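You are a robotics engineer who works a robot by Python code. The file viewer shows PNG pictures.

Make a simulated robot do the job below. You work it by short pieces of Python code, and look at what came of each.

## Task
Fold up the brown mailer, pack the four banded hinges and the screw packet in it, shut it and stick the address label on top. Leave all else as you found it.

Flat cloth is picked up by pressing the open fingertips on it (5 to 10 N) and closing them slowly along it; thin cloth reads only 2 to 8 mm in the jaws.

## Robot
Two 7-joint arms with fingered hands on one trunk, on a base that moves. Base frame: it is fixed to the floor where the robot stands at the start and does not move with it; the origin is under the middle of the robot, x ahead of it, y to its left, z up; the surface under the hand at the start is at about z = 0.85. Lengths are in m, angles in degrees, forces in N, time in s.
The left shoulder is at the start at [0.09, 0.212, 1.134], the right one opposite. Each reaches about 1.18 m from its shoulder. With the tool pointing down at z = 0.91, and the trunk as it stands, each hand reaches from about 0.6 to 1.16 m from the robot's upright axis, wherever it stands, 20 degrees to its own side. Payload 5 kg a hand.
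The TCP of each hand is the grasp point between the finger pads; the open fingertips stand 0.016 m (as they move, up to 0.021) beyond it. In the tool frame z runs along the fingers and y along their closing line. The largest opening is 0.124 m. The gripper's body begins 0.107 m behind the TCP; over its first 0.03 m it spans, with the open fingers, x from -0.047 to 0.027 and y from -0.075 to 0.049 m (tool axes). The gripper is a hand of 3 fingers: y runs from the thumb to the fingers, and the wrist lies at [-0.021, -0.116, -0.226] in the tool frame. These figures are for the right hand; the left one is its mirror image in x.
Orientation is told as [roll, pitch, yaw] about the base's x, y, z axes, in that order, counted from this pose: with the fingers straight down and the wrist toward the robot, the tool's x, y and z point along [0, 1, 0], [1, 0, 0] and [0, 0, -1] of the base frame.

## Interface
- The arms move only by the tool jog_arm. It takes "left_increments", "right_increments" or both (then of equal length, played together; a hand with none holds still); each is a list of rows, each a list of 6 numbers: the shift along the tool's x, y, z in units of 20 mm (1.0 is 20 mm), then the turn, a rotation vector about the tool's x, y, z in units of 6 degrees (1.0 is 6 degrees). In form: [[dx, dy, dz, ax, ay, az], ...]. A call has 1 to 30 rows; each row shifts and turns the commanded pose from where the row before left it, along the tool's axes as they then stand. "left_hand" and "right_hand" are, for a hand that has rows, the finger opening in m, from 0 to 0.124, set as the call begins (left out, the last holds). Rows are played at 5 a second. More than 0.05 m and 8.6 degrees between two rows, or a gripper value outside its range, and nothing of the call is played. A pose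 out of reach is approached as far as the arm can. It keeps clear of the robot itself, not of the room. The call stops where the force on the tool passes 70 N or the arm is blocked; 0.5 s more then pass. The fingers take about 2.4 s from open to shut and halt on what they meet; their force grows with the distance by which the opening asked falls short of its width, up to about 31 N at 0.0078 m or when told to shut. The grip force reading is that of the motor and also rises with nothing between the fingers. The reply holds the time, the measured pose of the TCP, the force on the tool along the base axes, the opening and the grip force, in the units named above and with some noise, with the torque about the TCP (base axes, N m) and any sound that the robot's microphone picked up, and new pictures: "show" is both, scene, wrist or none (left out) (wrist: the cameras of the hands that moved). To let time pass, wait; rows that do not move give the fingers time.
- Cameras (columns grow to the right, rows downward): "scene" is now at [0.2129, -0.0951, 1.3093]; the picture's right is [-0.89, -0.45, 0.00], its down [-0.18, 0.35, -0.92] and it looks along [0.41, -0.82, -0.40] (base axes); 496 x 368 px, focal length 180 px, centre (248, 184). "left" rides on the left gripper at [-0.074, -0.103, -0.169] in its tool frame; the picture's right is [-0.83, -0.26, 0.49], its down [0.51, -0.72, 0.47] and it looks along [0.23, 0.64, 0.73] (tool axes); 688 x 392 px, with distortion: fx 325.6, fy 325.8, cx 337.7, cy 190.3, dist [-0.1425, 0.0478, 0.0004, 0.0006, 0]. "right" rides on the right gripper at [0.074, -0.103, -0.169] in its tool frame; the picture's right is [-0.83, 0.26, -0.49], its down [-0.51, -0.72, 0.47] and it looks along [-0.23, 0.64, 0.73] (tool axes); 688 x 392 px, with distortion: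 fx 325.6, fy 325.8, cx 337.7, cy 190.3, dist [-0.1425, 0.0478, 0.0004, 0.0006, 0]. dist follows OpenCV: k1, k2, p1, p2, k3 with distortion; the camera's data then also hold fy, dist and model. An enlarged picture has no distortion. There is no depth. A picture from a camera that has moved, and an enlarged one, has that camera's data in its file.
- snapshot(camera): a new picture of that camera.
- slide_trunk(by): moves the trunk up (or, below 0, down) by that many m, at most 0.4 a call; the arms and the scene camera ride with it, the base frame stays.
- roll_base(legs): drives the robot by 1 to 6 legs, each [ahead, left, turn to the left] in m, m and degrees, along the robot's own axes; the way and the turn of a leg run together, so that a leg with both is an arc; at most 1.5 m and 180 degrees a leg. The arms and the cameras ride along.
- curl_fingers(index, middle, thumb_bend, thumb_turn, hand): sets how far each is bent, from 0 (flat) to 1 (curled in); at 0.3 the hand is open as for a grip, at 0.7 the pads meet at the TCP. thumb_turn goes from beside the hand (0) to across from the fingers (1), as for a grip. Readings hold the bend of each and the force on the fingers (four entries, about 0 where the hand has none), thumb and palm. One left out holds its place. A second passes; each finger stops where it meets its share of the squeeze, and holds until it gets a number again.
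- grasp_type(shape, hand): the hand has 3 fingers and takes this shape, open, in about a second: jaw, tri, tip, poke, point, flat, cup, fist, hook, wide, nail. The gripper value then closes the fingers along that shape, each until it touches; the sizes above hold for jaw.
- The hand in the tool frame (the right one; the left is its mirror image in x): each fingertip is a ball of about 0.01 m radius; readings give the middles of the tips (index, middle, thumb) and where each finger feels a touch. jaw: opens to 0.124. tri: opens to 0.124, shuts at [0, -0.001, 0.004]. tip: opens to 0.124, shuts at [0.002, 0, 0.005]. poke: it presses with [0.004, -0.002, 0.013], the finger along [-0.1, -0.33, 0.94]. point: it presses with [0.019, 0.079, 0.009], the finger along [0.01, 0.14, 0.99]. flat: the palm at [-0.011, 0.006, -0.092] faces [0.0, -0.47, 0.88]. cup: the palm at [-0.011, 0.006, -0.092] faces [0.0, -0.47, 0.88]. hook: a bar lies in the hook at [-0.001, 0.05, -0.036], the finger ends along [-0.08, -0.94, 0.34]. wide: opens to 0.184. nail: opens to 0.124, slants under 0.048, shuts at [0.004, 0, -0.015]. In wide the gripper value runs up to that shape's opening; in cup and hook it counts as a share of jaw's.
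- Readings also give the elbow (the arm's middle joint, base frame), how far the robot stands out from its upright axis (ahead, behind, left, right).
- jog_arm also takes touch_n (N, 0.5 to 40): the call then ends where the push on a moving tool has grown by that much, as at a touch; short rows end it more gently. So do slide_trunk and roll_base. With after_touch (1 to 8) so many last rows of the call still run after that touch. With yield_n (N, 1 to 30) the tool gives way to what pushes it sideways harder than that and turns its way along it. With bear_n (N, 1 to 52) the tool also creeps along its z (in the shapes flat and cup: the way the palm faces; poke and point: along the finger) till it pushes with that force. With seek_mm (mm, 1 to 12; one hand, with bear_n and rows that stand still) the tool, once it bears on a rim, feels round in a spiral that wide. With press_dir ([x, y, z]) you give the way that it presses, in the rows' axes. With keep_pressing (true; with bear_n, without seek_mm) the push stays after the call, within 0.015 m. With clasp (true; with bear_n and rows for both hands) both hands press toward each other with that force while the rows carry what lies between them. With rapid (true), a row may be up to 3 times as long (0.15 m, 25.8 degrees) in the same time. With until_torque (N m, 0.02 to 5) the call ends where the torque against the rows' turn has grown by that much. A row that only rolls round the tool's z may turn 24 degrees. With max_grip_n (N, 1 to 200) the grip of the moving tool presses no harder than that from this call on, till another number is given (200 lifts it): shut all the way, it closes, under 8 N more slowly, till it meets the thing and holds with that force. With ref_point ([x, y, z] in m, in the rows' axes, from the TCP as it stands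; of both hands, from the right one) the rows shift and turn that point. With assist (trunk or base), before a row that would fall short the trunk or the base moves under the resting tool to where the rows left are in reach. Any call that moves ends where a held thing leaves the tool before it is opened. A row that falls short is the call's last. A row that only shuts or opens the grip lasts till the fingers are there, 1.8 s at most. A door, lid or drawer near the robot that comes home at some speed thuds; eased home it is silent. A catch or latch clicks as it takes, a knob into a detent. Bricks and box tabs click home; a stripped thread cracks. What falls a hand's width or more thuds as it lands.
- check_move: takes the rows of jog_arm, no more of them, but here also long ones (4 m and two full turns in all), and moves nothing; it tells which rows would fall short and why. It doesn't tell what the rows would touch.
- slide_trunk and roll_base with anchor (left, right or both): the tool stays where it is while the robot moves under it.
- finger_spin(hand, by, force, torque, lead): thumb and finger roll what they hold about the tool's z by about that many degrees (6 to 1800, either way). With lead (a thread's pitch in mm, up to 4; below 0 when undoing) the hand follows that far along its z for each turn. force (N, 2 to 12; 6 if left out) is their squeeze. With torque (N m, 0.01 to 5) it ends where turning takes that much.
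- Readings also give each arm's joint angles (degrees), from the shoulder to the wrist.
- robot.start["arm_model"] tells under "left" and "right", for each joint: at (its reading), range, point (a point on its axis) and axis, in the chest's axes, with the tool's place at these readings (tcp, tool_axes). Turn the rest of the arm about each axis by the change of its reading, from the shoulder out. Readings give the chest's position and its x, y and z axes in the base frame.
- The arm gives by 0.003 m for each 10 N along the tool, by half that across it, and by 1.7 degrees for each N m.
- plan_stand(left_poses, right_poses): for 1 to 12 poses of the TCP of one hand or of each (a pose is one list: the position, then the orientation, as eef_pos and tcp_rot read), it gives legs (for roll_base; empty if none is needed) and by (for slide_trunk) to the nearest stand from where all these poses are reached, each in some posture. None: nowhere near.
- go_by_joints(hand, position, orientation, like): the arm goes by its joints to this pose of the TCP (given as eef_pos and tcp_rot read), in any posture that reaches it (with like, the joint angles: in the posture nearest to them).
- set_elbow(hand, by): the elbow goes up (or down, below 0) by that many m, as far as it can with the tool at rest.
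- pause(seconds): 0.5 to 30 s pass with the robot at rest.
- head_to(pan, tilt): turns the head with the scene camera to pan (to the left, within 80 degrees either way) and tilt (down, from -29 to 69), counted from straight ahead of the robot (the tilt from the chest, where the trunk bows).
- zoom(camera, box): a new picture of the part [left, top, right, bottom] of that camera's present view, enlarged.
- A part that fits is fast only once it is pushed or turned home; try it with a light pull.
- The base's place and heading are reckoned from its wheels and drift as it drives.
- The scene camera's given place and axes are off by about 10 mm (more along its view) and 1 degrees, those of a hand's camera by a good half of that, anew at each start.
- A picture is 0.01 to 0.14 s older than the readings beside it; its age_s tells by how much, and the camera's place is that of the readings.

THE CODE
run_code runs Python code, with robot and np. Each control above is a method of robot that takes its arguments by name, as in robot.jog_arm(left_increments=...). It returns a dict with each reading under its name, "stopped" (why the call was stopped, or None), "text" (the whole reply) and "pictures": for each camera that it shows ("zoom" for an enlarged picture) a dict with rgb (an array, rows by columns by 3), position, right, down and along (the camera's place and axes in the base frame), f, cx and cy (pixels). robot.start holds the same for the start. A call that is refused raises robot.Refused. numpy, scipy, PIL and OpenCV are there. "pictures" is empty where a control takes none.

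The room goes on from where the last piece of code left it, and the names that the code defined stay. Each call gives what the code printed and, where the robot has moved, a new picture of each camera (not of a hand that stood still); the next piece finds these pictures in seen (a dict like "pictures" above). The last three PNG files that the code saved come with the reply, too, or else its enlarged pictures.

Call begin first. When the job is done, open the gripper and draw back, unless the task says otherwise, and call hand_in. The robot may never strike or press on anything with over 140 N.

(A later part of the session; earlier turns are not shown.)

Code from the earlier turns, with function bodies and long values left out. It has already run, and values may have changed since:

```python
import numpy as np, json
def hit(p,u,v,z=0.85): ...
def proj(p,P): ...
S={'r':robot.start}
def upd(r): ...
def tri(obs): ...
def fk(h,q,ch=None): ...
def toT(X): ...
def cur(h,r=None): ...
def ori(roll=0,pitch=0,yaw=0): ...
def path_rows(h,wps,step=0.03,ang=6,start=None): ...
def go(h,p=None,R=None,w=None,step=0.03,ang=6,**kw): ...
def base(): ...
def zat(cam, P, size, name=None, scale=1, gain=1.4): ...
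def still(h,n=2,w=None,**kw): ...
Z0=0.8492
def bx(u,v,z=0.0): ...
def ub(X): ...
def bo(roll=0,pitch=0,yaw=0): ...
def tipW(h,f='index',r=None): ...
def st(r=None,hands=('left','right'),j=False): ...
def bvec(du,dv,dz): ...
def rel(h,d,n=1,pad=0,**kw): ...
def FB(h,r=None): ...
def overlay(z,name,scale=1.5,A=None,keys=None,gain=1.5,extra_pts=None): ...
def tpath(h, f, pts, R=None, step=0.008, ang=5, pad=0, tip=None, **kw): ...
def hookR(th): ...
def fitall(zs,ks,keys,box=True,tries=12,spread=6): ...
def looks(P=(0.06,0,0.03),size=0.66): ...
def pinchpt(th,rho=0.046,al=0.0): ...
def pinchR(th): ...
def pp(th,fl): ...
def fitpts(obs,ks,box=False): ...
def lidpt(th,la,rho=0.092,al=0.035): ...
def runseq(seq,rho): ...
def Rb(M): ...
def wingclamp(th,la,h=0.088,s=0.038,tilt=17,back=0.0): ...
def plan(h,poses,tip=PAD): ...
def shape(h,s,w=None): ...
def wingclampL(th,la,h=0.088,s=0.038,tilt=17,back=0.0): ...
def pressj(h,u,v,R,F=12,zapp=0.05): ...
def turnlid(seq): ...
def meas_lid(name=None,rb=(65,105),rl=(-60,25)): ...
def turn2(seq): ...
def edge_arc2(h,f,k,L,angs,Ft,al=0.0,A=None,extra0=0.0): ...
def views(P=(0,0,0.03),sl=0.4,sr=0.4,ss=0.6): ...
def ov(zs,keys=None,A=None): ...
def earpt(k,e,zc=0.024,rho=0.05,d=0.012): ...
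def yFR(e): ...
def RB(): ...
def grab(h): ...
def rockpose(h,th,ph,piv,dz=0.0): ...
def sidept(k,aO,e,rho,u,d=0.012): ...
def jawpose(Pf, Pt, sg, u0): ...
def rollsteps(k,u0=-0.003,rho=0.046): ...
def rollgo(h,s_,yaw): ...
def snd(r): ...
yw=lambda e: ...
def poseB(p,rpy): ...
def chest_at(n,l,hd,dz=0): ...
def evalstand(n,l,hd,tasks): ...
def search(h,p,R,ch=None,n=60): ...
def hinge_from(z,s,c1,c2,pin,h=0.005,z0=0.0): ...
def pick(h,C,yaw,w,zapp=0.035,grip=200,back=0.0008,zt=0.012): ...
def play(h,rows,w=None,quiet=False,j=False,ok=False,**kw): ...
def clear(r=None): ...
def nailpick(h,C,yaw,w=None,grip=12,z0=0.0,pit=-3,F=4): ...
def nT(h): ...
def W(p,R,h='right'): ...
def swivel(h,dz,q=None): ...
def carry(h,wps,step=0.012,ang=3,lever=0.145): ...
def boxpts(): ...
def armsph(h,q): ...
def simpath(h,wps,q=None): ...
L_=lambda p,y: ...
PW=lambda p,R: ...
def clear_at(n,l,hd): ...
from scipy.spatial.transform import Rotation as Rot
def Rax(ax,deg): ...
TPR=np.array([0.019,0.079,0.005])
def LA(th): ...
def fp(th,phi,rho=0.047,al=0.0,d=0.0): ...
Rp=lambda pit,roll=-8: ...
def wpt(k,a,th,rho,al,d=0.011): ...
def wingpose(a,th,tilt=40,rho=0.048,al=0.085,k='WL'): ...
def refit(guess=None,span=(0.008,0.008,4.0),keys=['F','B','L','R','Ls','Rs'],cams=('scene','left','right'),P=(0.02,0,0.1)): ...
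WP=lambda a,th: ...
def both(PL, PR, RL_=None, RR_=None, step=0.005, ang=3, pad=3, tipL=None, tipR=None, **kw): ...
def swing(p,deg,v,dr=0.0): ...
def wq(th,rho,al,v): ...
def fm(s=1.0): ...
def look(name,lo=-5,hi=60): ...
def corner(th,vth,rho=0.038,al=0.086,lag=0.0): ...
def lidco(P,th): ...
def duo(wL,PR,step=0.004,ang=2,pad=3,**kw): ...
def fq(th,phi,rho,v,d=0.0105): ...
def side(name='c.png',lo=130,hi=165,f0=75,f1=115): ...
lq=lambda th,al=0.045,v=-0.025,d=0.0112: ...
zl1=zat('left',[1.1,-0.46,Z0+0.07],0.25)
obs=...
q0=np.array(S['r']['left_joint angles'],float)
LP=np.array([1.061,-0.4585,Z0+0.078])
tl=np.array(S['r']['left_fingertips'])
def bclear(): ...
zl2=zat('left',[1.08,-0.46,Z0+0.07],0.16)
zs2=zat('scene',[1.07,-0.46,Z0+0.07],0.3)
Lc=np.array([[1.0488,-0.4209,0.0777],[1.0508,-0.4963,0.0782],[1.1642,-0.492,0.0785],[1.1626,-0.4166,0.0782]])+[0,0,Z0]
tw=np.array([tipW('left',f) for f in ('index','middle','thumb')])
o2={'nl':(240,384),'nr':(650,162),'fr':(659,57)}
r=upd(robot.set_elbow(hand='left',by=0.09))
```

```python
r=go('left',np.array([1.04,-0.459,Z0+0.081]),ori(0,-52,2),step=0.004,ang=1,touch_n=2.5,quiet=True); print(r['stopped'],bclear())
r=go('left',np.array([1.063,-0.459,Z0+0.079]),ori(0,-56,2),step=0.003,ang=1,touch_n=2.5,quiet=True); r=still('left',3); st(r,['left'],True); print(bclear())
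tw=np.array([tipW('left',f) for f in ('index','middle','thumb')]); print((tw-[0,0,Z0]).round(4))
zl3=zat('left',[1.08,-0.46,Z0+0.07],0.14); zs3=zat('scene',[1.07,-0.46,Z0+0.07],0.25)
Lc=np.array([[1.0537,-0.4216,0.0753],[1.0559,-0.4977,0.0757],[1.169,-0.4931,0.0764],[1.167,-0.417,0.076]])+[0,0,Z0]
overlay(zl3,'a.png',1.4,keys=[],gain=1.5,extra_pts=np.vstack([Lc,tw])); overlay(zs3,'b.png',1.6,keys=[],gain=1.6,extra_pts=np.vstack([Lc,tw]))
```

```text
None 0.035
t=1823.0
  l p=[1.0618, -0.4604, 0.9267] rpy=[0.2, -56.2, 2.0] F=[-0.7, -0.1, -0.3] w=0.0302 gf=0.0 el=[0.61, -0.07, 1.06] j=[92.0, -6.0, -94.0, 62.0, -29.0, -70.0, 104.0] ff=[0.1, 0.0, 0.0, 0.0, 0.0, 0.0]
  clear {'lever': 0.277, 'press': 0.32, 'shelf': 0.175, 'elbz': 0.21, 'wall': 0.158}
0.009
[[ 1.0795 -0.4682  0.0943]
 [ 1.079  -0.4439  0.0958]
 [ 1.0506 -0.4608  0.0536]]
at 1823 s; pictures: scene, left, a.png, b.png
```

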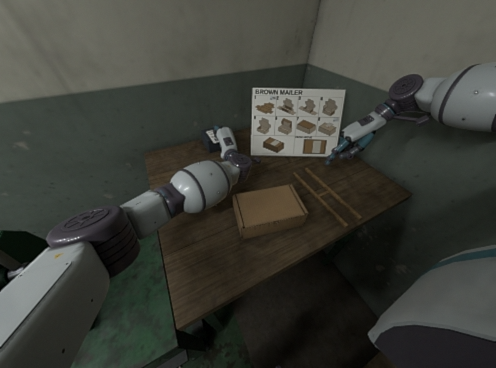

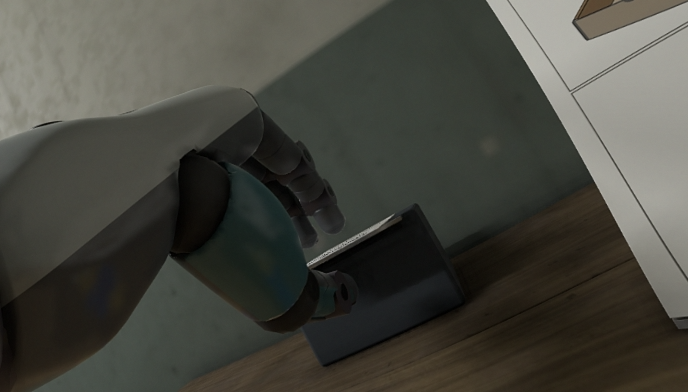

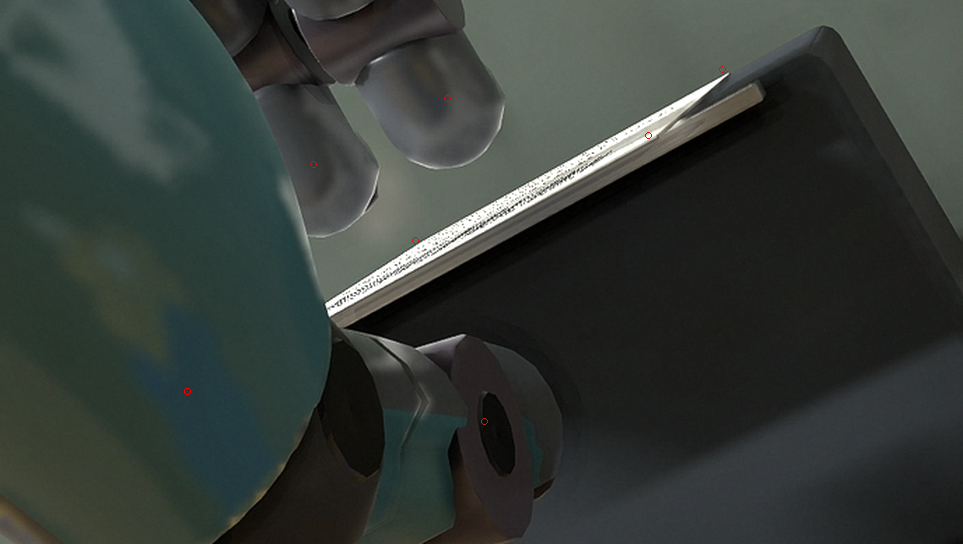

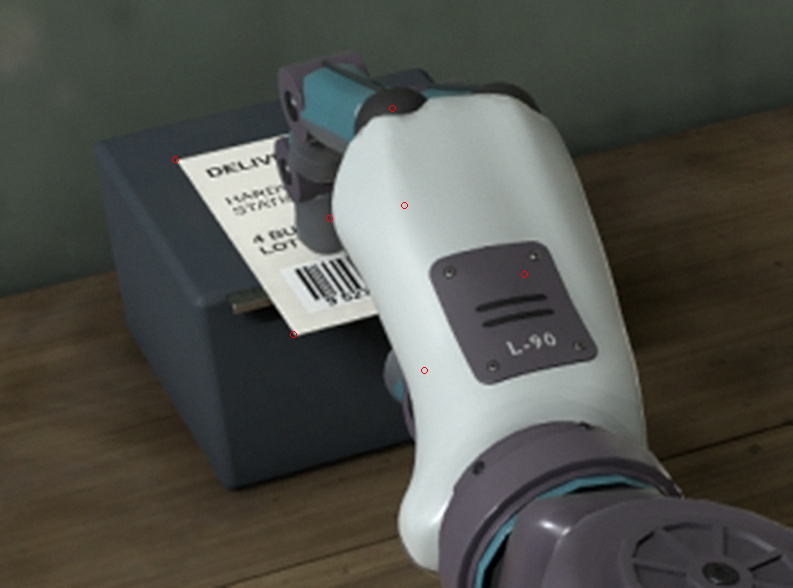

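```python
r=upd(robot.set_elbow(hand='left',by=0.1)); print(r['stopped'],clear(),bclear())
r=go('left',np.array([1.070,-0.459,Z0+0.079]),ori(0,-57,2),step=0.003,ang=1,touch_n=2.5,quiet=True); print(r['stopped'],bclear(),cur('left')[0]-[0,0,Z0])
r=still('left',4,0.012,max_grip_n=10); st(r,['left']); print(r['left_finger forces'])
r=still('left',8,0.0,max_grip_n=10); st(r,['left'],True); print(r['left_finger forces'],r.get('left_touch'))
tw=np.array([tipW('left',f) for f in ('index','middle','thumb')]); print((tw-[0,0,Z0]).round(4))
zl3=zat('left',[1.08,-0.46,Z0+0.07],0.14); zs3=zat('scene',[1.07,-0.46,Z0+0.07],0.25)
overlay(zl3,'a.png',1.4,keys=[],gain=1.5); overlay(zs3,'b.png',1.6,keys=[],gain=1.6)
```

```text
None {'lever': 0.298, 'press': 0.365, 'shelf': 0.175, 'elbz': 0.31, 'wall': 0.158} 0.033
None 0.033 [ 1.0702775  -0.45679143  0.0805    ]
t=1827.5
  l p=[1.0699, -0.4567, 0.9295] rpy=[-0.2, -56.7, 2.2] F=[-0.5, -0.4, 0.7] w=0.0107 gf=0.1
[0.0, 0.0, 0.1, 0.1, 0.0, 0.0]
t=1829.5
  l p=[1.07, -0.4571, 0.931] rpy=[-0.1, -57.2, 2.0] F=[0.3, -1.1, 2.2] w=0.0013 gf=9.8 el=[0.63, -0.09, 1.14] j=[104.0, -10.0, -114.0, 60.0, -12.0, -74.0, 118.0] ff=[7.9, 3.7, 0.0, 0.0, 9.3, 0.0]
  clear {'lever': 0.292, 'press': 0.353, 'shelf': 0.175, 'elbz': 0.293, 'wall': 0.159}
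[7.9, 3.7, 0.0, 0.0, 9.3, 0.0] [[-0.0072, 0.0044, 0.0091], [0.0188, 0.0068, 0.0135], [-0.0013, -0.0074, -0.0121]]
[[ 1.079  -0.4649  0.0872]
 [ 1.0805 -0.442   0.0892]
 [ 1.0664 -0.4573  0.0714]]
at 1830 s; pictures: scene, left, a.png, b.png
```

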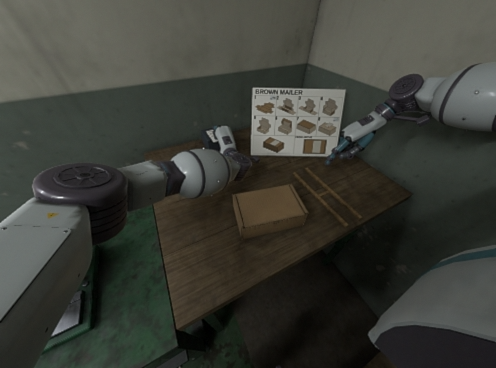

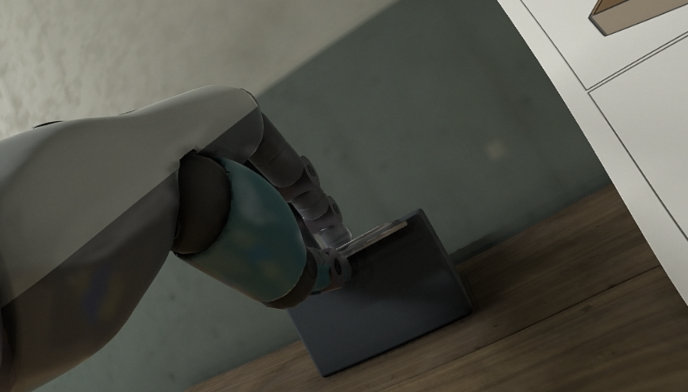

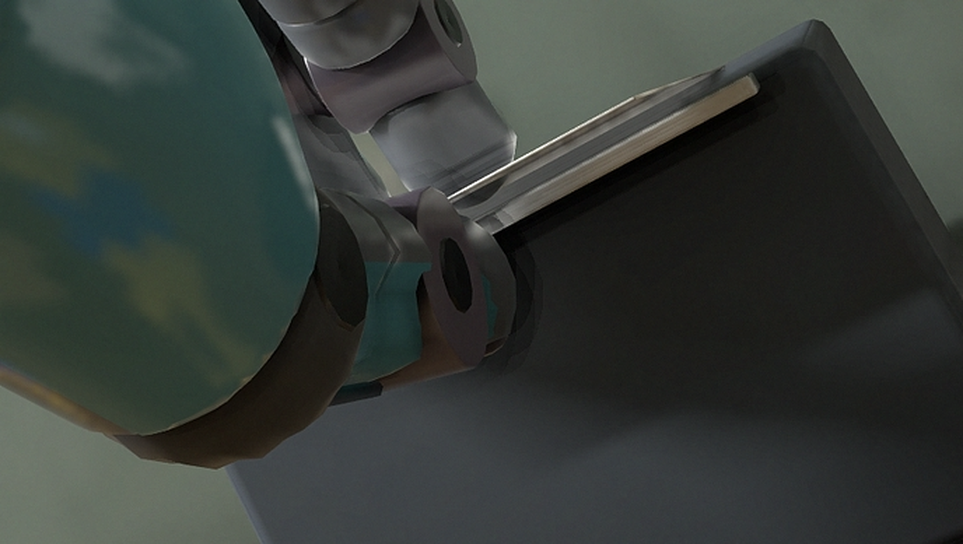

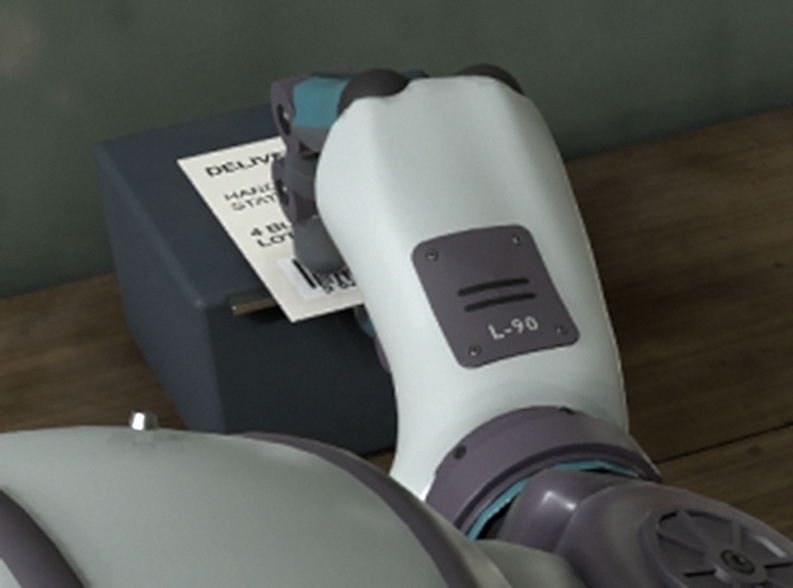

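```python
for d in ([-0.006,0,0.008],[-0.01,0,0.012],[-0.012,0,0.016]):
    r=rel('left',d,n=5,pad=3,quiet=True); print((cur('left')[0]-[0,0,Z0]).round(4),r['left_force'],r['left_wrist_torque'],r['left_grip_width'],r['left_finger forces'],r.get('left_touch'),snd(r),bclear())
zl3=zat('left',[1.09,-0.46,Z0+0.09],0.2); zs3=zat('scene',[1.07,-0.46,Z0+0.08],0.25)
overlay(zl3,'a.png',1.4,keys=[],gain=1.5); overlay(zs3,'b.png',1.6,keys=[],gain=1.6)
```

```text
[ 1.064  -0.4567  0.0879] [1.9, 0.1, 1.7] [-0.08, -0.21, 0.0] 0.003 [7.4, 2.7, 0.1, 0.1, 8.1, 0.1] [[-0.008, 0.0029, 0.0076], [0.0167, 0.0049, 0.0099], [-0.0011, -0.0072, -0.012]] [] 0.03
[ 1.0532 -0.4554  0.0991] [0.0, 0.6, 0.8] [-0.04, -0.06, 0.01] 0.0014 [5.3, 1.1, 0.0, 0.0, 5.9, 0.1] [[-0.0077, 0.0015, 0.0067], [0.0164, 0.0022, 0.0069], [-0.0004, -0.0014, -0.0011]] [] 0.026
[ 1.0411 -0.4558  0.1168] [0.1, 0.0, 0.0] [-0.01, -0.02, -0.01] 0.0013 [4.4, 1.4, 0.0, 0.0, 5.6, 0.0] [[-0.0084, 0.0001, 0.0058], [0.0169, 0.0018, 0.0061], [-0.0004, -0.0004, 0.0013]] [] 0.033
at 1835 s; pictures: scene, left, a.png, b.png
```

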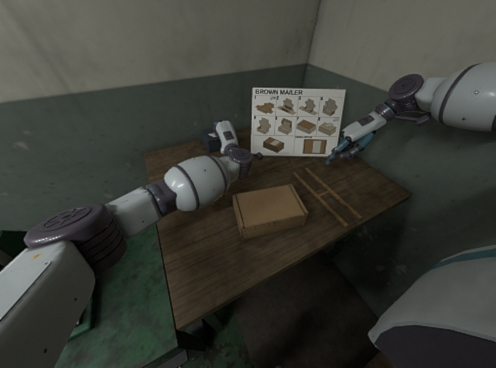

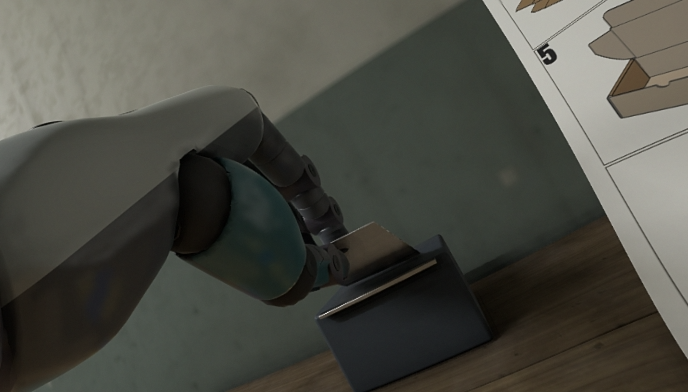

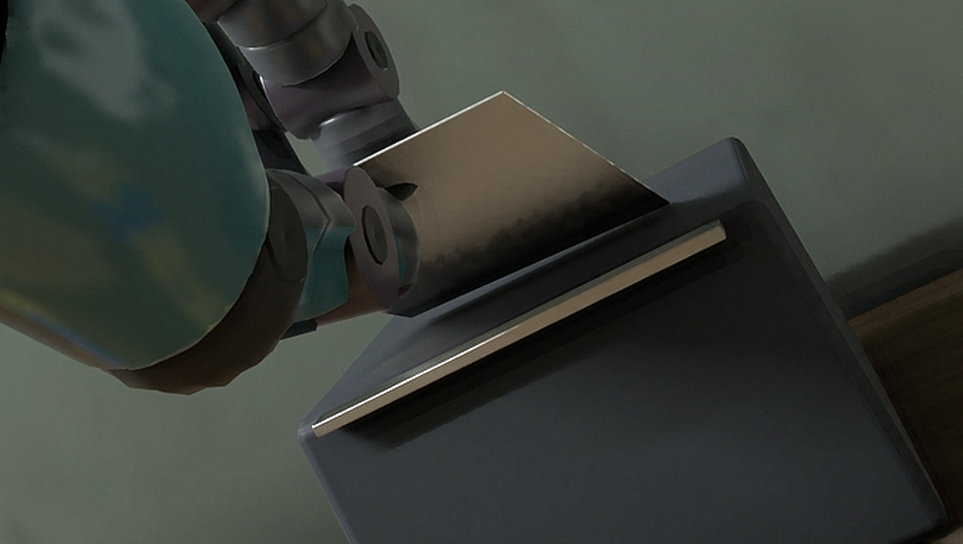

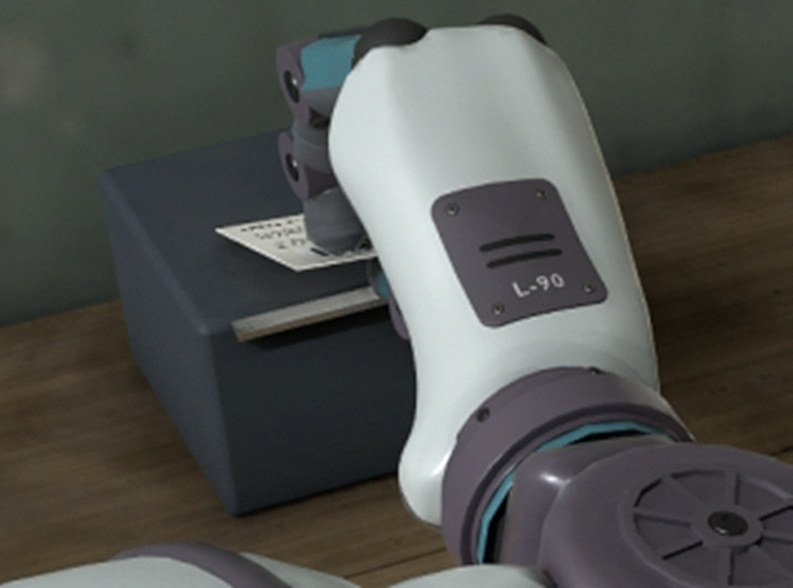

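```python
r=still('left',4,0.0,max_grip_n=14); print(r['left_grip_width'],r['left_grip_force'],r['left_finger forces'])
r=rel('left',[-0.008,0,0.04],n=8,pad=2,quiet=True); print(r['left_grip_width'],r['left_finger forces'],r.get('left_touch'))
carry('left',[(np.array([0.98,-0.455,Z0+0.19]),ori(0,-55,0)),(np.array([0.88,-0.45,Z0+0.21]),ori(0,-52,-5))],step=0.008,ang=2,lever=0.16); print(bclear())
p,R=cur('left'); zl4=zat('left',p+R[:,2]*0.04,0.2); zs4=zat('scene',p+R[:,2]*0.04,0.3)
overlay(zl4,'a.png',1.4,keys=[],gain=1.6); overlay(zs4,'b.png',1.6,keys=[],gain=1.4)
```

```text
0.0 14.2 [8.4, 3.0, 0.0, 0.0, 10.8, 0.0]
0.0 [7.0, 3.2, 0.1, 0.0, 10.3, 0.0] [[-0.0082, -0.0004, 0.0039], [0.016, 0.0007, 0.0037], [-0.001, -0.0001, 0.0028]]
[ 0.979 -0.453  0.19 ] 0.0 7.3 [[-0.0085, -0.0016, 0.0037], [0.0156, 0.0015, 0.0045], [-0.0005, -0.0007, 0.003]] el [0.62 0.   1.09] {'lever': 0.214, 'press': 0.257, 'shelf': 0.175, 'elbz': 0.348, 'wall': 0.159}
[ 0.879 -0.449  0.21 ] 0.0 7.4 [[-0.0082, -0.0011, 0.0047], [0.0165, 0.0009, 0.0025], [-0.001, -0.0014, 0.0032]] el [0.62 0.03 1.09] {'lever': 0.187, 'press': 0.223, 'shelf': 0.174, 'elbz': 0.346, 'wall': 0.158}
0.115
at 1843 s; pictures: scene, left, a.png, b.png
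```

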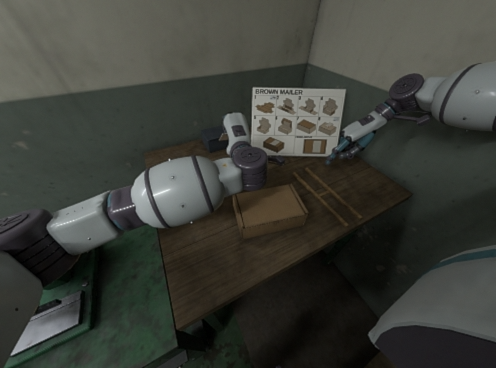

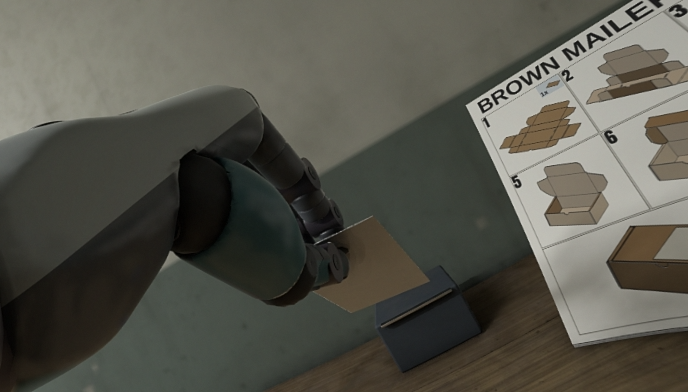

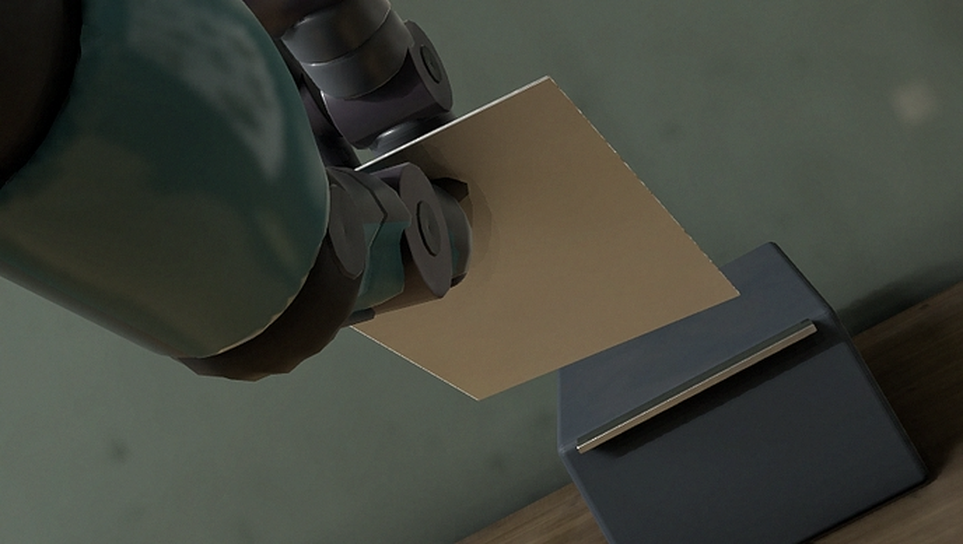

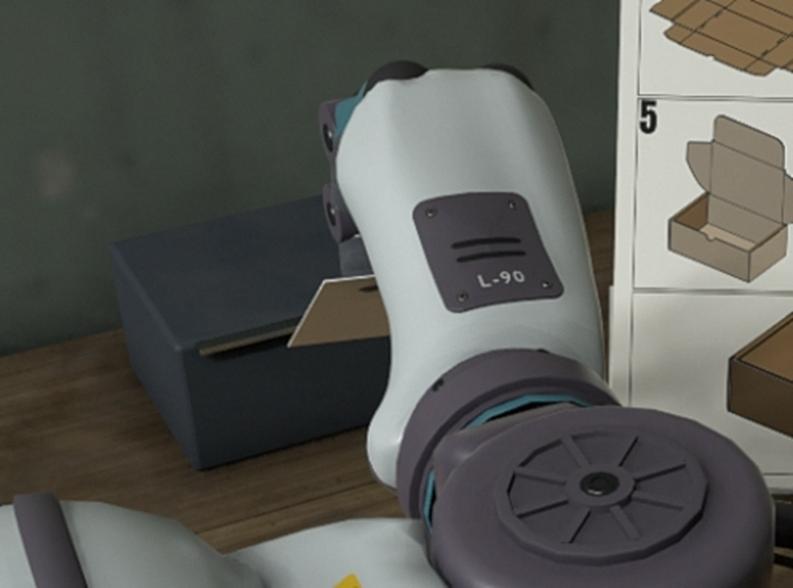

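```python
from scipy.optimize import least_squares
LL,LW=0.1145,0.0757
def labpts(x,p,R):
    M=Rot.from_rotvec(np.radians(x[3:])).as_matrix(); c=np.array([[LW/2,0,0],[-LW/2,0,0],[-LW/2,0,LL],[LW/2,0,LL]])  # nl,nr,fr,fl in tool axes
    return p+(x[:3]+c@M.T)@R.T
p,R=cur('left')
ob=[(zl4,1,549/1.4,77/1.4),(zl4,2,740/1.4,294/1.4),(zl4,3,477/1.4,400/1.4),(zs4,0,325/1.6,279/1.6),(zs4,3,289/1.6,346/1.6)]
def res(x):
    P=labpts(x,p,R); o=[]
    for z,i,u,v in ob: o+=list((proj(z,P[i])[0]-[u,v])*(1.0 if z is zl4 else 0.25))
    M=Rot.from_rotvec(np.radians(x[3:])).as_matrix(); o.append(((np.array([0,-0.0005,0.0035])-x[:3])@M[:,1])*3000)
    return o
s=least_squares(res,[0,0,-0.012,0,0,0],x_scale=[0.001]*3+[1]*3); XL=s.x; print(XL.round(4),np.round(s.fun,1))
c=clear_at(0.0245,-0.195,13); print(c); assert min(c[0].values())>0.135
r=upd(robot.roll_base(legs=[[-0.0877,0.0443,8.8]])); print(r['stopped'],base()); st(j=True)
zs=refit(None,span=(0.005,0.005,1.5),keys=['F','L','R','Ls','Rs'],cams=('scene','right'),P=(0,0,0.05))
overlay(zs[0],'a.png',1.8,keys=['F','L','R','Ls','Rs','lid'],gain=1.7); overlay(zs[1],'b.png',1.3,keys=['F','L','R','Ls','Rs','lid'],gain=1.7)
```

```text
[-4.4000e-03  3.0000e-04 -1.2200e-02  4.0255e+00  6.9430e-01  3.4909e+00] [-0.  -0.2 -0.7  0.4  0.7 -0.3  0.6  0.3  0.1 -0.1  0.2]
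({'lever': 0.255, 'press': 0.214, 'shelf': 0.147, 'elbz': 0.346, 'wall': 0.253}, [array([ 0.812, -0.3  ,  1.057]), array([ 0.668, -0.708,  0.974])])
None (np.float64(0.027), np.float64(-0.1918), 13.1)
t=1844.7
  l p=[0.8125, -0.2971, 1.0586] rpy=[-0.3, -52.0, 4.0] F=[0.8, 0.7, -0.4] w=0.0000 gf=14.1 el=[0.48, 0.14, 1.09] j=[96.0, 5.0, -88.0, 104.0, -19.0, -88.0, 86.0] ff=[7.5, 2.9, 0.0, 0.0, 10.2, 0.0]
  r p=[0.6693, -0.7065, 0.973] rpy=[0.1, 0.0, 78.9] F=[1.6, 0.4, 0.0] w=0.0000 gf=0.1 el=[0.24, -0.85, 1.31] j=[60.0, 100.0, -49.0, 93.0, 136.0, -66.0, -84.0] ff=[0.1, 0.1, 0.0, 0.0, 0.0, 0.1]
  clear {'lever': 0.256, 'press': 0.214, 'shelf': 0.15, 'elbz': 0.347, 'wall': 0.255}
BOX [0.6402, -0.4809, -11.63]
at 1845 s; pictures: scene, right, left, a.png, b.png
```

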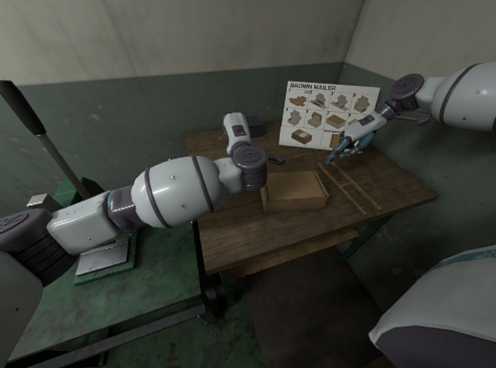

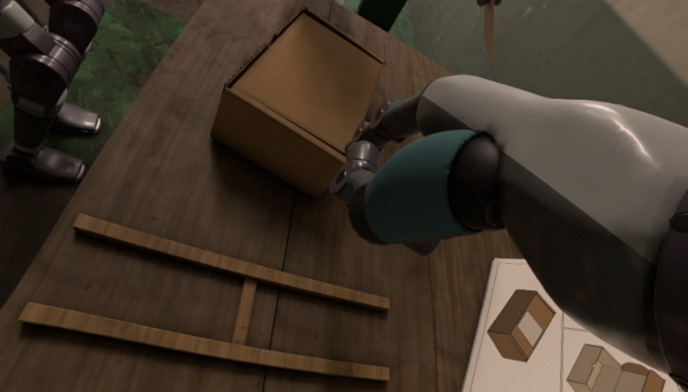

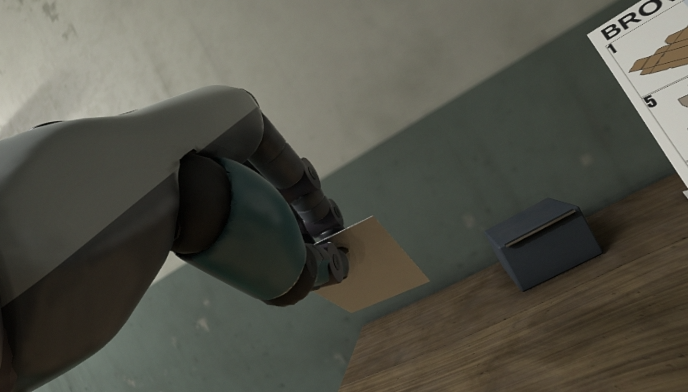

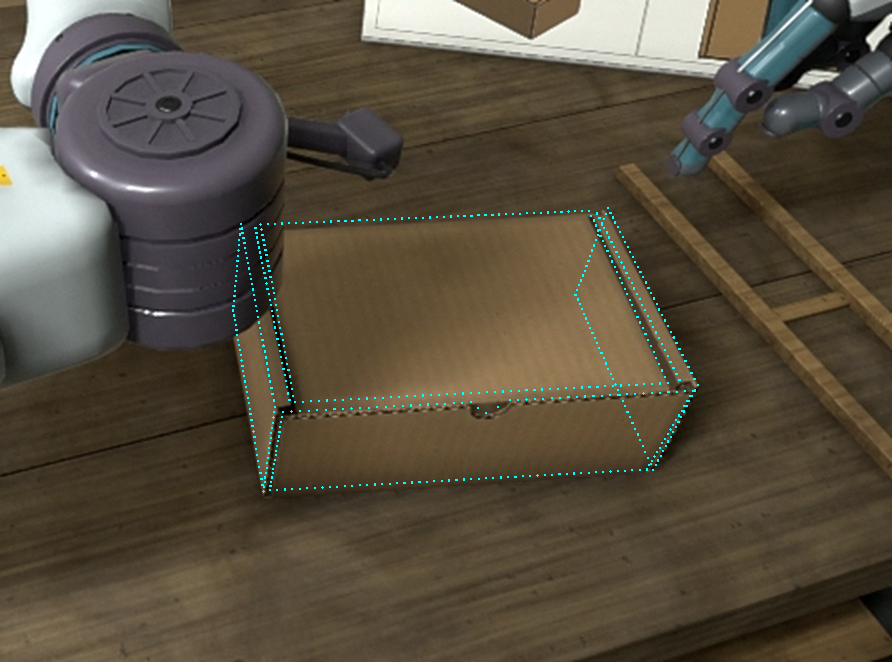

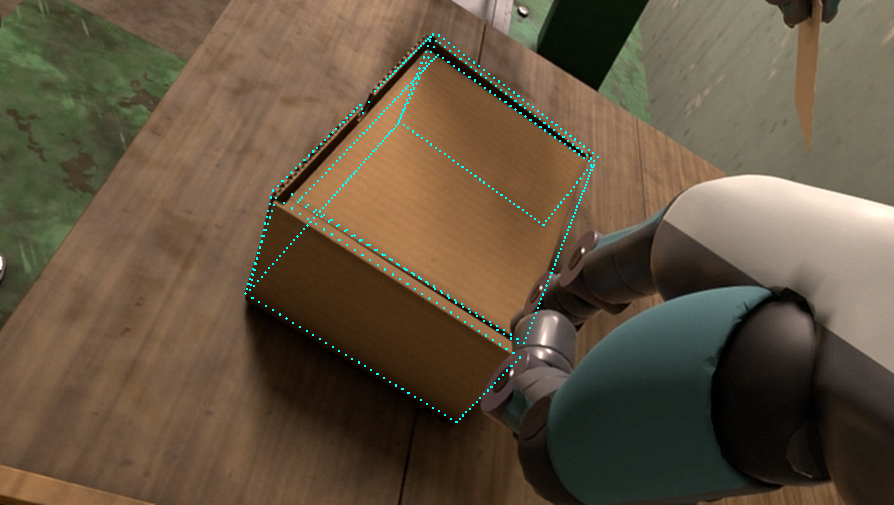

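```python
ML=Rot.from_rotvec(np.radians(XL[3:])).as_matrix()
def laypose(tilt,mis=0.0,uf=0.0555,vf=-0.020,zf=0.0768):
    # label tilted by `tilt` about its far edge; the hand lags by `mis` degrees (label pivots at the pinch)
    def fr(t):
        t=np.radians(t); z=bvec(np.cos(t),0,-np.sin(t)); x=bvec(0,1,0); return np.stack([x,np.cross(z,x),z],1)
    Lw=fr(tilt); pin_t=np.array([0,-0.0005,0.0035]); pin_l=ML.T@(pin_t-XL[:3])
    pinW=bx(uf,vf,zf)+Lw@(pin_l-[0,0,LL]); R=fr(tilt+mis)@ML.T
    return pinW-R@pin_t,R
for t,m in ((34,0),(24,6),(15,13)):
    p,R=laypose(t,m); print(t,m,ub(p).round(4),'thumb',ub(p+R@np.array([0,-0.011,0.004])).round(4),'wrist',(p+R@np.array([0.021,-0.116,-0.226])-[0,0,Z0]).round(3),'cam',(p+R@np.array([-0.074,-0.103,-0.169])-[0,0,Z0]).round(3))
q=simpath('left',[(np.array([0.7,-0.4,Z0+0.21]),ori(0,-54,-5)),laypose(34,0,zf=0.11),laypose(34,0),laypose(24,6),laypose(15,13),laypose(15,13,uf=0.01)])
for pt in toT(fk('left',q)[2]): print((pt-[0,0,Z0]).round(3))
RT3=Rax(bvec(0,1,0),14)@bo(0,-4,90)
simpath('right',[(bx(0.05,-0.03,0.13)-RT3@TPR,RT3),(bx(0.042,-0.02,0.088)-RT3@TPR,RT3),(bx(-0.045,-0.045,0.085)-RT3@TPR,RT3)])
```

```text
34 0 [-0.0291 -0.0158  0.1343] thumb [-0.0312 -0.0165  0.1228] wrist [ 0.363 -0.423  0.146] cam [ 0.401 -0.528  0.134]
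24 6 [-0.0376 -0.0158  0.119 ] thumb [-0.0389 -0.0165  0.1074] wrist [ 0.354 -0.422  0.113] cam [ 0.393 -0.526  0.105]
15 13 [-0.0429 -0.0158  0.1043] thumb [-0.0437 -0.0165  0.0926] wrist [ 0.35  -0.421  0.089] cam [ 0.388 -0.525  0.083]
[ 0.7  -0.4   0.21] [ 94.  -1. -93. 111. -23. -94.  84.] e0.000 el [0.49 0.08 1.07] box 0.128(7) lev 0.174 {'lever': 0.264, 'press': 0.242, 'elbz': 0.328}
[ 0.61 -0.49  0.17] [  88.  -10. -103.  109.  -36.  -98.   90.] e0.000 el [0.47 0.01 1.03] box 0.114(8) lev 0.219 {'lever': 0.309, 'press': 0.309, 'elbz': 0.286}
[ 0.61 -0.49  0.13] [  86.  -10. -105.  106.  -38.  -97.   92.] e0.000 el [0.46 0.01 1.01] box 0.093(8) lev 0.222 {'lever': 0.312, 'press': 0.313, 'elbz': 0.273}
[ 0.6  -0.49  0.12] [  85.  -10. -108.  105.  -43.  -98.   95.] e0.000 el [0.46 0.01 1.  ] box 0.089(8) lev 0.225 {'lever': 0.315, 'press': 0.316, 'elbz': 0.265}
[ 0.6  -0.49  0.1 ] [  85.  -10. -111.  104.  -46.  -98.   97.] e0.000 el [0.45 0.01 1.  ] box 0.088(8) lev 0.228 {'lever': 0.318, 'press': 0.32, 'elbz': 0.258}
[ 0.55 -0.48  0.1 ] [  83.  -10. -113.  108.  -48. -103.   94.] e0.000 el [0.45 0.01 0.99] box 0.132(8) lev 0.233 {'lever': 0.323, 'press': 0.325, 'elbz': 0.248}
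[ 0.066 -0.053  0.403]
[0.046 0.029 0.403]
[0.168 0.032 0.326]
[0.446 0.006 0.139]
[ 0.42  -0.134  0.109]
[ 0.306 -0.411  0.089]
[ 0.358 -0.421  0.101]
[ 0.69 -0.6   0.12] [ 60.  87. -40.  92. 131. -77. -64.] e0.000 el [ 0.3  -0.84  1.23] box 0.156(8) lev 0.797 {'shelf': 0.175, 'wall': 0.278}
[ 0.68 -0.59  0.08] [ 58.  87. -42.  93. 130. -73. -66.] e0.000 el [ 0.3  -0.84  1.22] box 0.112(8) lev 0.786 {'shelf': 0.176, 'wall': 0.28}
[ 0.59 -0.6   0.08] [ 51. 101. -49. 105. 143. -61. -76.] e0.000 el [ 0.25 -0.85  1.32] box 0.116(8) lev 0.801 {'shelf': 0.153, 'wall': 0.268}
at 1845 s; pictures: none, as the robot has not moved
```

```python
carry('left',[(np.array([0.72,-0.39,Z0+0.215]),ori(0,-54,-4)),laypose(34,0,zf=0.125),laypose(34,0,zf=0.092)],step=0.01,ang=2,lever=0.16)
r=still('left',3); p,R=cur('left'); P=labpts(XL,p,R); print(ub(P).round(4))
tgt=np.array([bx(-0.059,0.018,0.073),bx(-0.059,-0.058,0.073),bx(0.0555,-0.058,0.0762),bx(0.0555,0.018,0.0762)])
zs=[zat('scene',bx(0,0,0.08),0.35),zat('left',bx(0.02,-0.02,0.09),0.25),zat('right',bx(0,-0.02,0.09),0.3)]
for z,n,s_ in zip(zs,'abc',(1.6,1.3,1.3)): overlay(z,n+'.png',s_,keys=['lid','F'],gain=1.7,extra_pts=np.vstack([P,tgt]))
```

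```text
[ 0.718 -0.39   0.217] 0.0 7.3 [[-0.0087, -0.0006, 0.0043], [0.0154, 0.0012, 0.0035], [-0.0001, -0.0008, 0.0036]] el [0.49 0.09 1.07] {'lever': 0.264, 'press': 0.241, 'shelf': 0.147, 'elbz': 0.333, 'wall': 0.254}
[ 0.61  -0.491  0.182] 0.0 7.1 [[-0.0075, -0.0008, 0.004], [0.0159, 0.0006, 0.0022], [-0.0001, -0.0013, 0.0036]] el [0.41 0.01 0.94] {'lever': 0.353, 'press': 0.352, 'shelf': 0.147, 'elbz': 0.199, 'wall': 0.254}
[ 0.609 -0.49   0.148] 0.0 7.1 [[-0.0082, -0.0015, 0.004], [0.0155, 0.0006, 0.0026], [-0.0001, -0.0016, 0.003]] el [0.38 0.01 0.91] {'lever': 0.375, 'press': 0.369, 'shelf': 0.149, 'elbz': 0.17, 'wall': 0.255}
[[-0.0377  0.0199  0.1546]
 [-0.0377 -0.0558  0.1549]
 [ 0.0574 -0.056   0.0911]
 [ 0.0574  0.0197  0.0908]]
at 1853 s; pictures: scene, left, a.png, b.png, c.png
```

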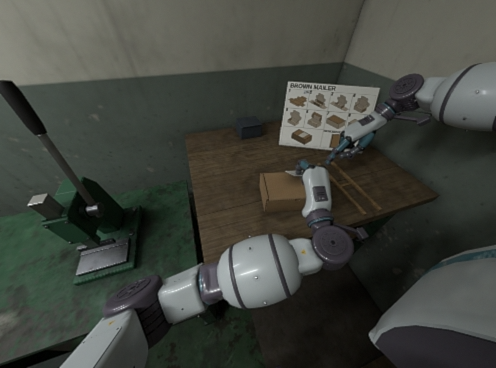

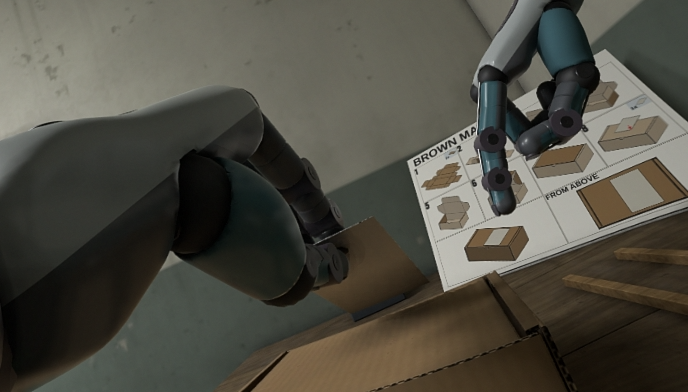

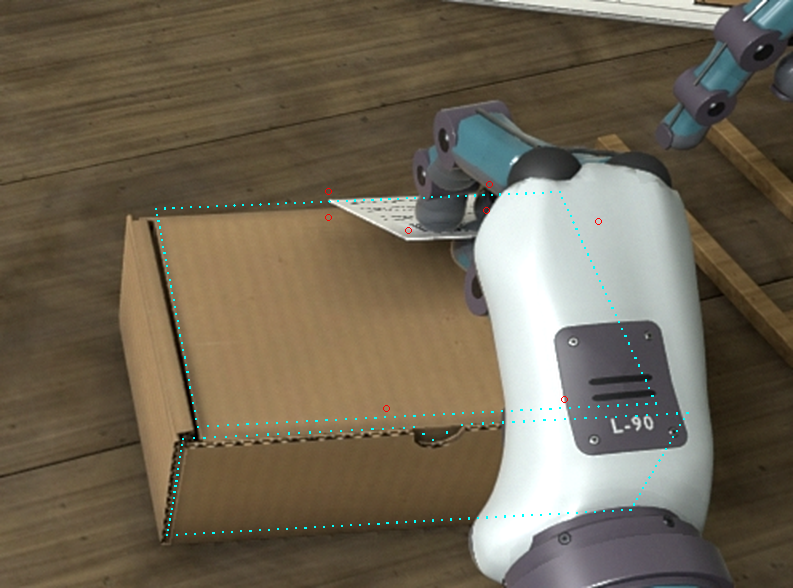

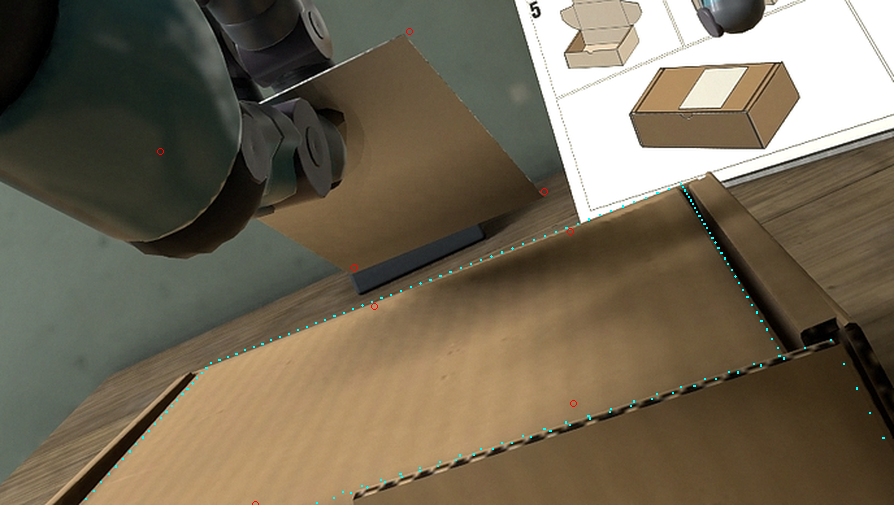

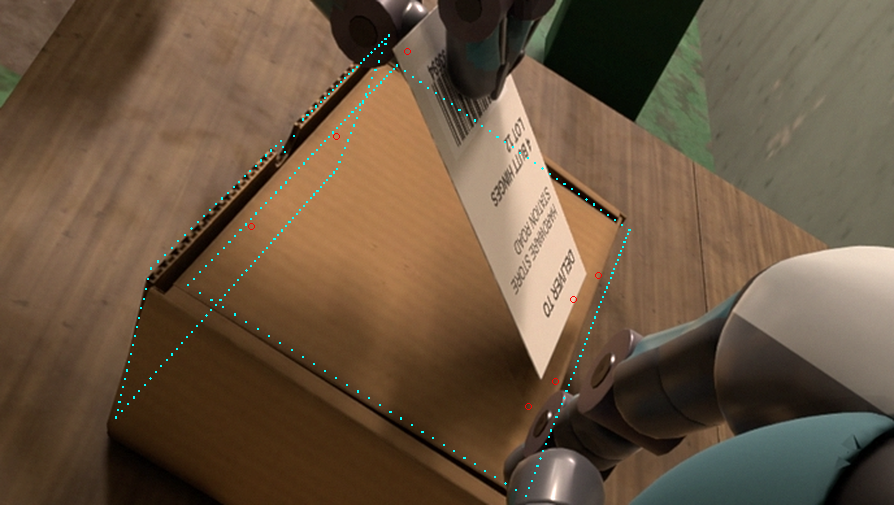

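```python
r=upd(robot.set_elbow(hand='left',by=0.12)); print(r['stopped'],clear())
def lay(seq,step=0.003):
    r=play('left',path_rows('left',[laypose(t,m,uf=0.058,zf=zf) for t,m,zf in seq],step,1.5)+[[0]*6]*3,quiet=True,touch_n=4)
    print(ub(cur('left')[0]).round(4),FB('left').round(1),r['left_finger forces'],r.get('left_touch'),r['stopped'],snd(r),toT(r['left_elbow']).round(2)); return r
r=lay([(30,0,0.088),(27,0,0.082)])
r=lay([(26,0,0.0765),(24,2,0.0762)])
zs=[zat('scene',bx(0,0,0.08),0.3),zat('left',bx(0.02,-0.02,0.085),0.22),zat('right',bx(0,-0.02,0.085),0.26)]
for z,n,s_ in zip(zs,'abc',(1.6,1.3,1.3)): overlay(z,n+'.png',s_,keys=[],gain=1.7,extra_pts=tgt)
```

```text
None {'lever': 0.311, 'press': 0.311, 'shelf': 0.149, 'elbz': 0.278, 'wall': 0.254}
[-0.0354 -0.0164  0.1277] [-0.2 -0.1  0.2] [7.2, 3.0, 0.0, 0.0, 10.2, 0.1] [[-0.0082, -0.001, 0.004], [0.0157, 0.0009, 0.0032], [0.0006, -0.0009, 0.0023]] None [] [0.4  0.02 0.93]
[-0.036  -0.0157  0.1182] [-0.1 -0.1  0.4] [7.6, 2.9, 0.0, 0.0, 10.2, 0.0] [[-0.0081, -0.0008, 0.0038], [0.0162, 0.0019, 0.0038], [0.0004, -0.001, 0.0036]] None [] [0.35 0.02 0.89]
at 1859 s; pictures: scene, left, a.png, b.png, c.png
```

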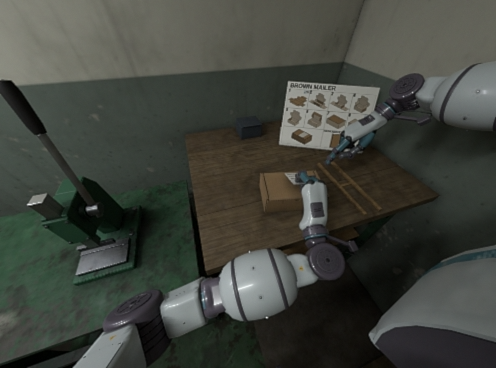

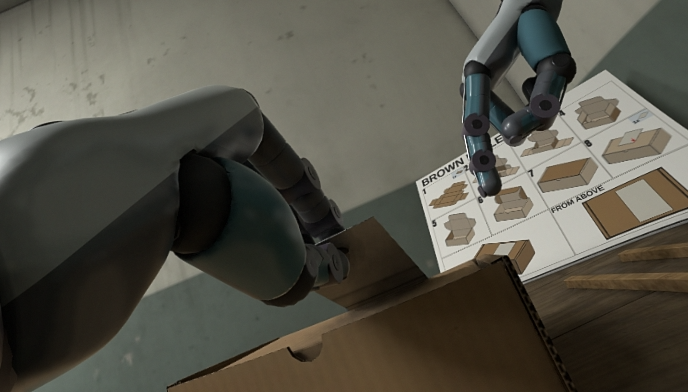

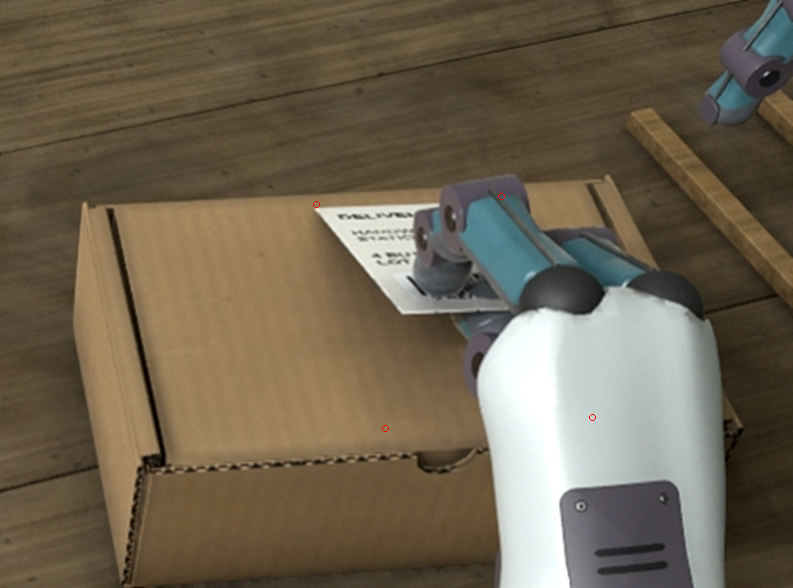

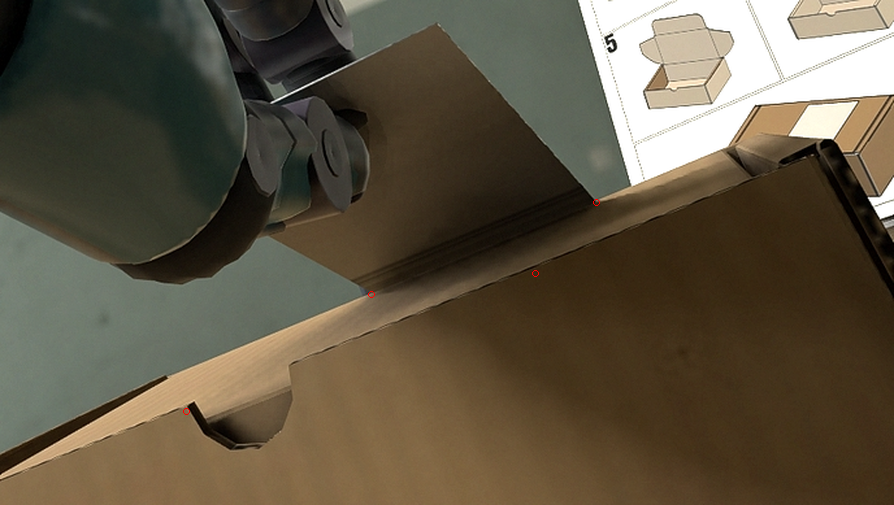

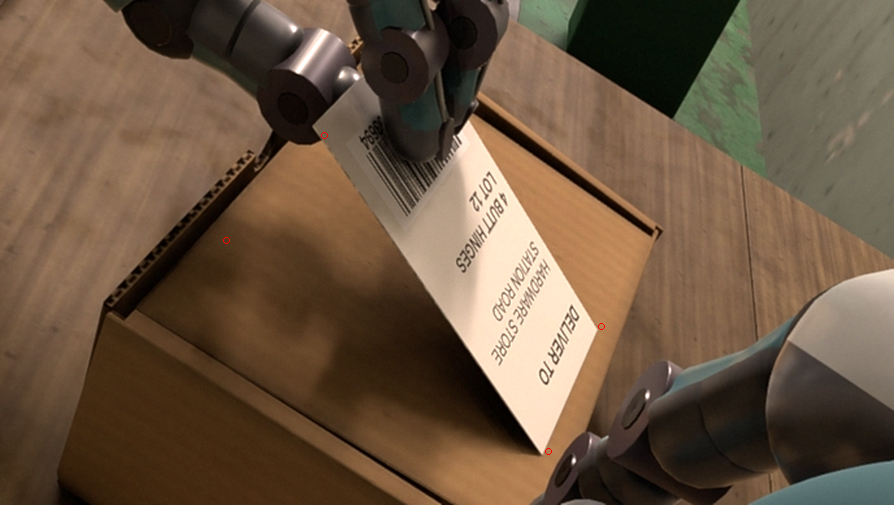

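```python
r=upd(robot.set_elbow(hand='left',by=0.1))
r=lay([(22,7,0.0762),(20,12,0.0762),(18.5,15,0.0762)])
RT3=Rax(bvec(0,1,0),14)@bo(0,3,90)
r=tpath('right','index',[[0.06,-0.12,0.14],[0.055,-0.022,0.125],[0.047,-0.021,0.1]],RT3,step=0.012,ang=3,pad=2); print(clear())
zs=[zat('scene',bx(0,0,0.08),0.3),zat('left',bx(0.02,-0.02,0.085),0.22),zat('right',bx(0,-0.02,0.085),0.26)]
for z,n,s_ in zip(zs,'abc',(1.6,1.3,1.3)): overlay(z,n+'.png',s_,keys=[],gain=1.7,extra_pts=tgt)
```

```text
[-0.0373 -0.0176  0.1111] [0.1 0.  0.4] [7.6, 3.6, 0.0, 0.0, 10.5, 0.0] [[-0.0079, -0.0009, 0.0053], [0.0158, 0.0006, 0.0052], [-0.0007, -0.0012, 0.0008]] None [] [0.4  0.02 0.92]
   r index [46.8, -21.9, 100.5] F [-0.2, 0.2, -0.3] ff [0.0, 0.0, 0.0, 0.1, 0.0, 0.1] touch None 
{'lever': 0.36, 'press': 0.355, 'shelf': 0.18, 'elbz': 0.184, 'wall': 0.287}
at 1866 s; pictures: scene, right, left, a.png, b.png, c.png
```

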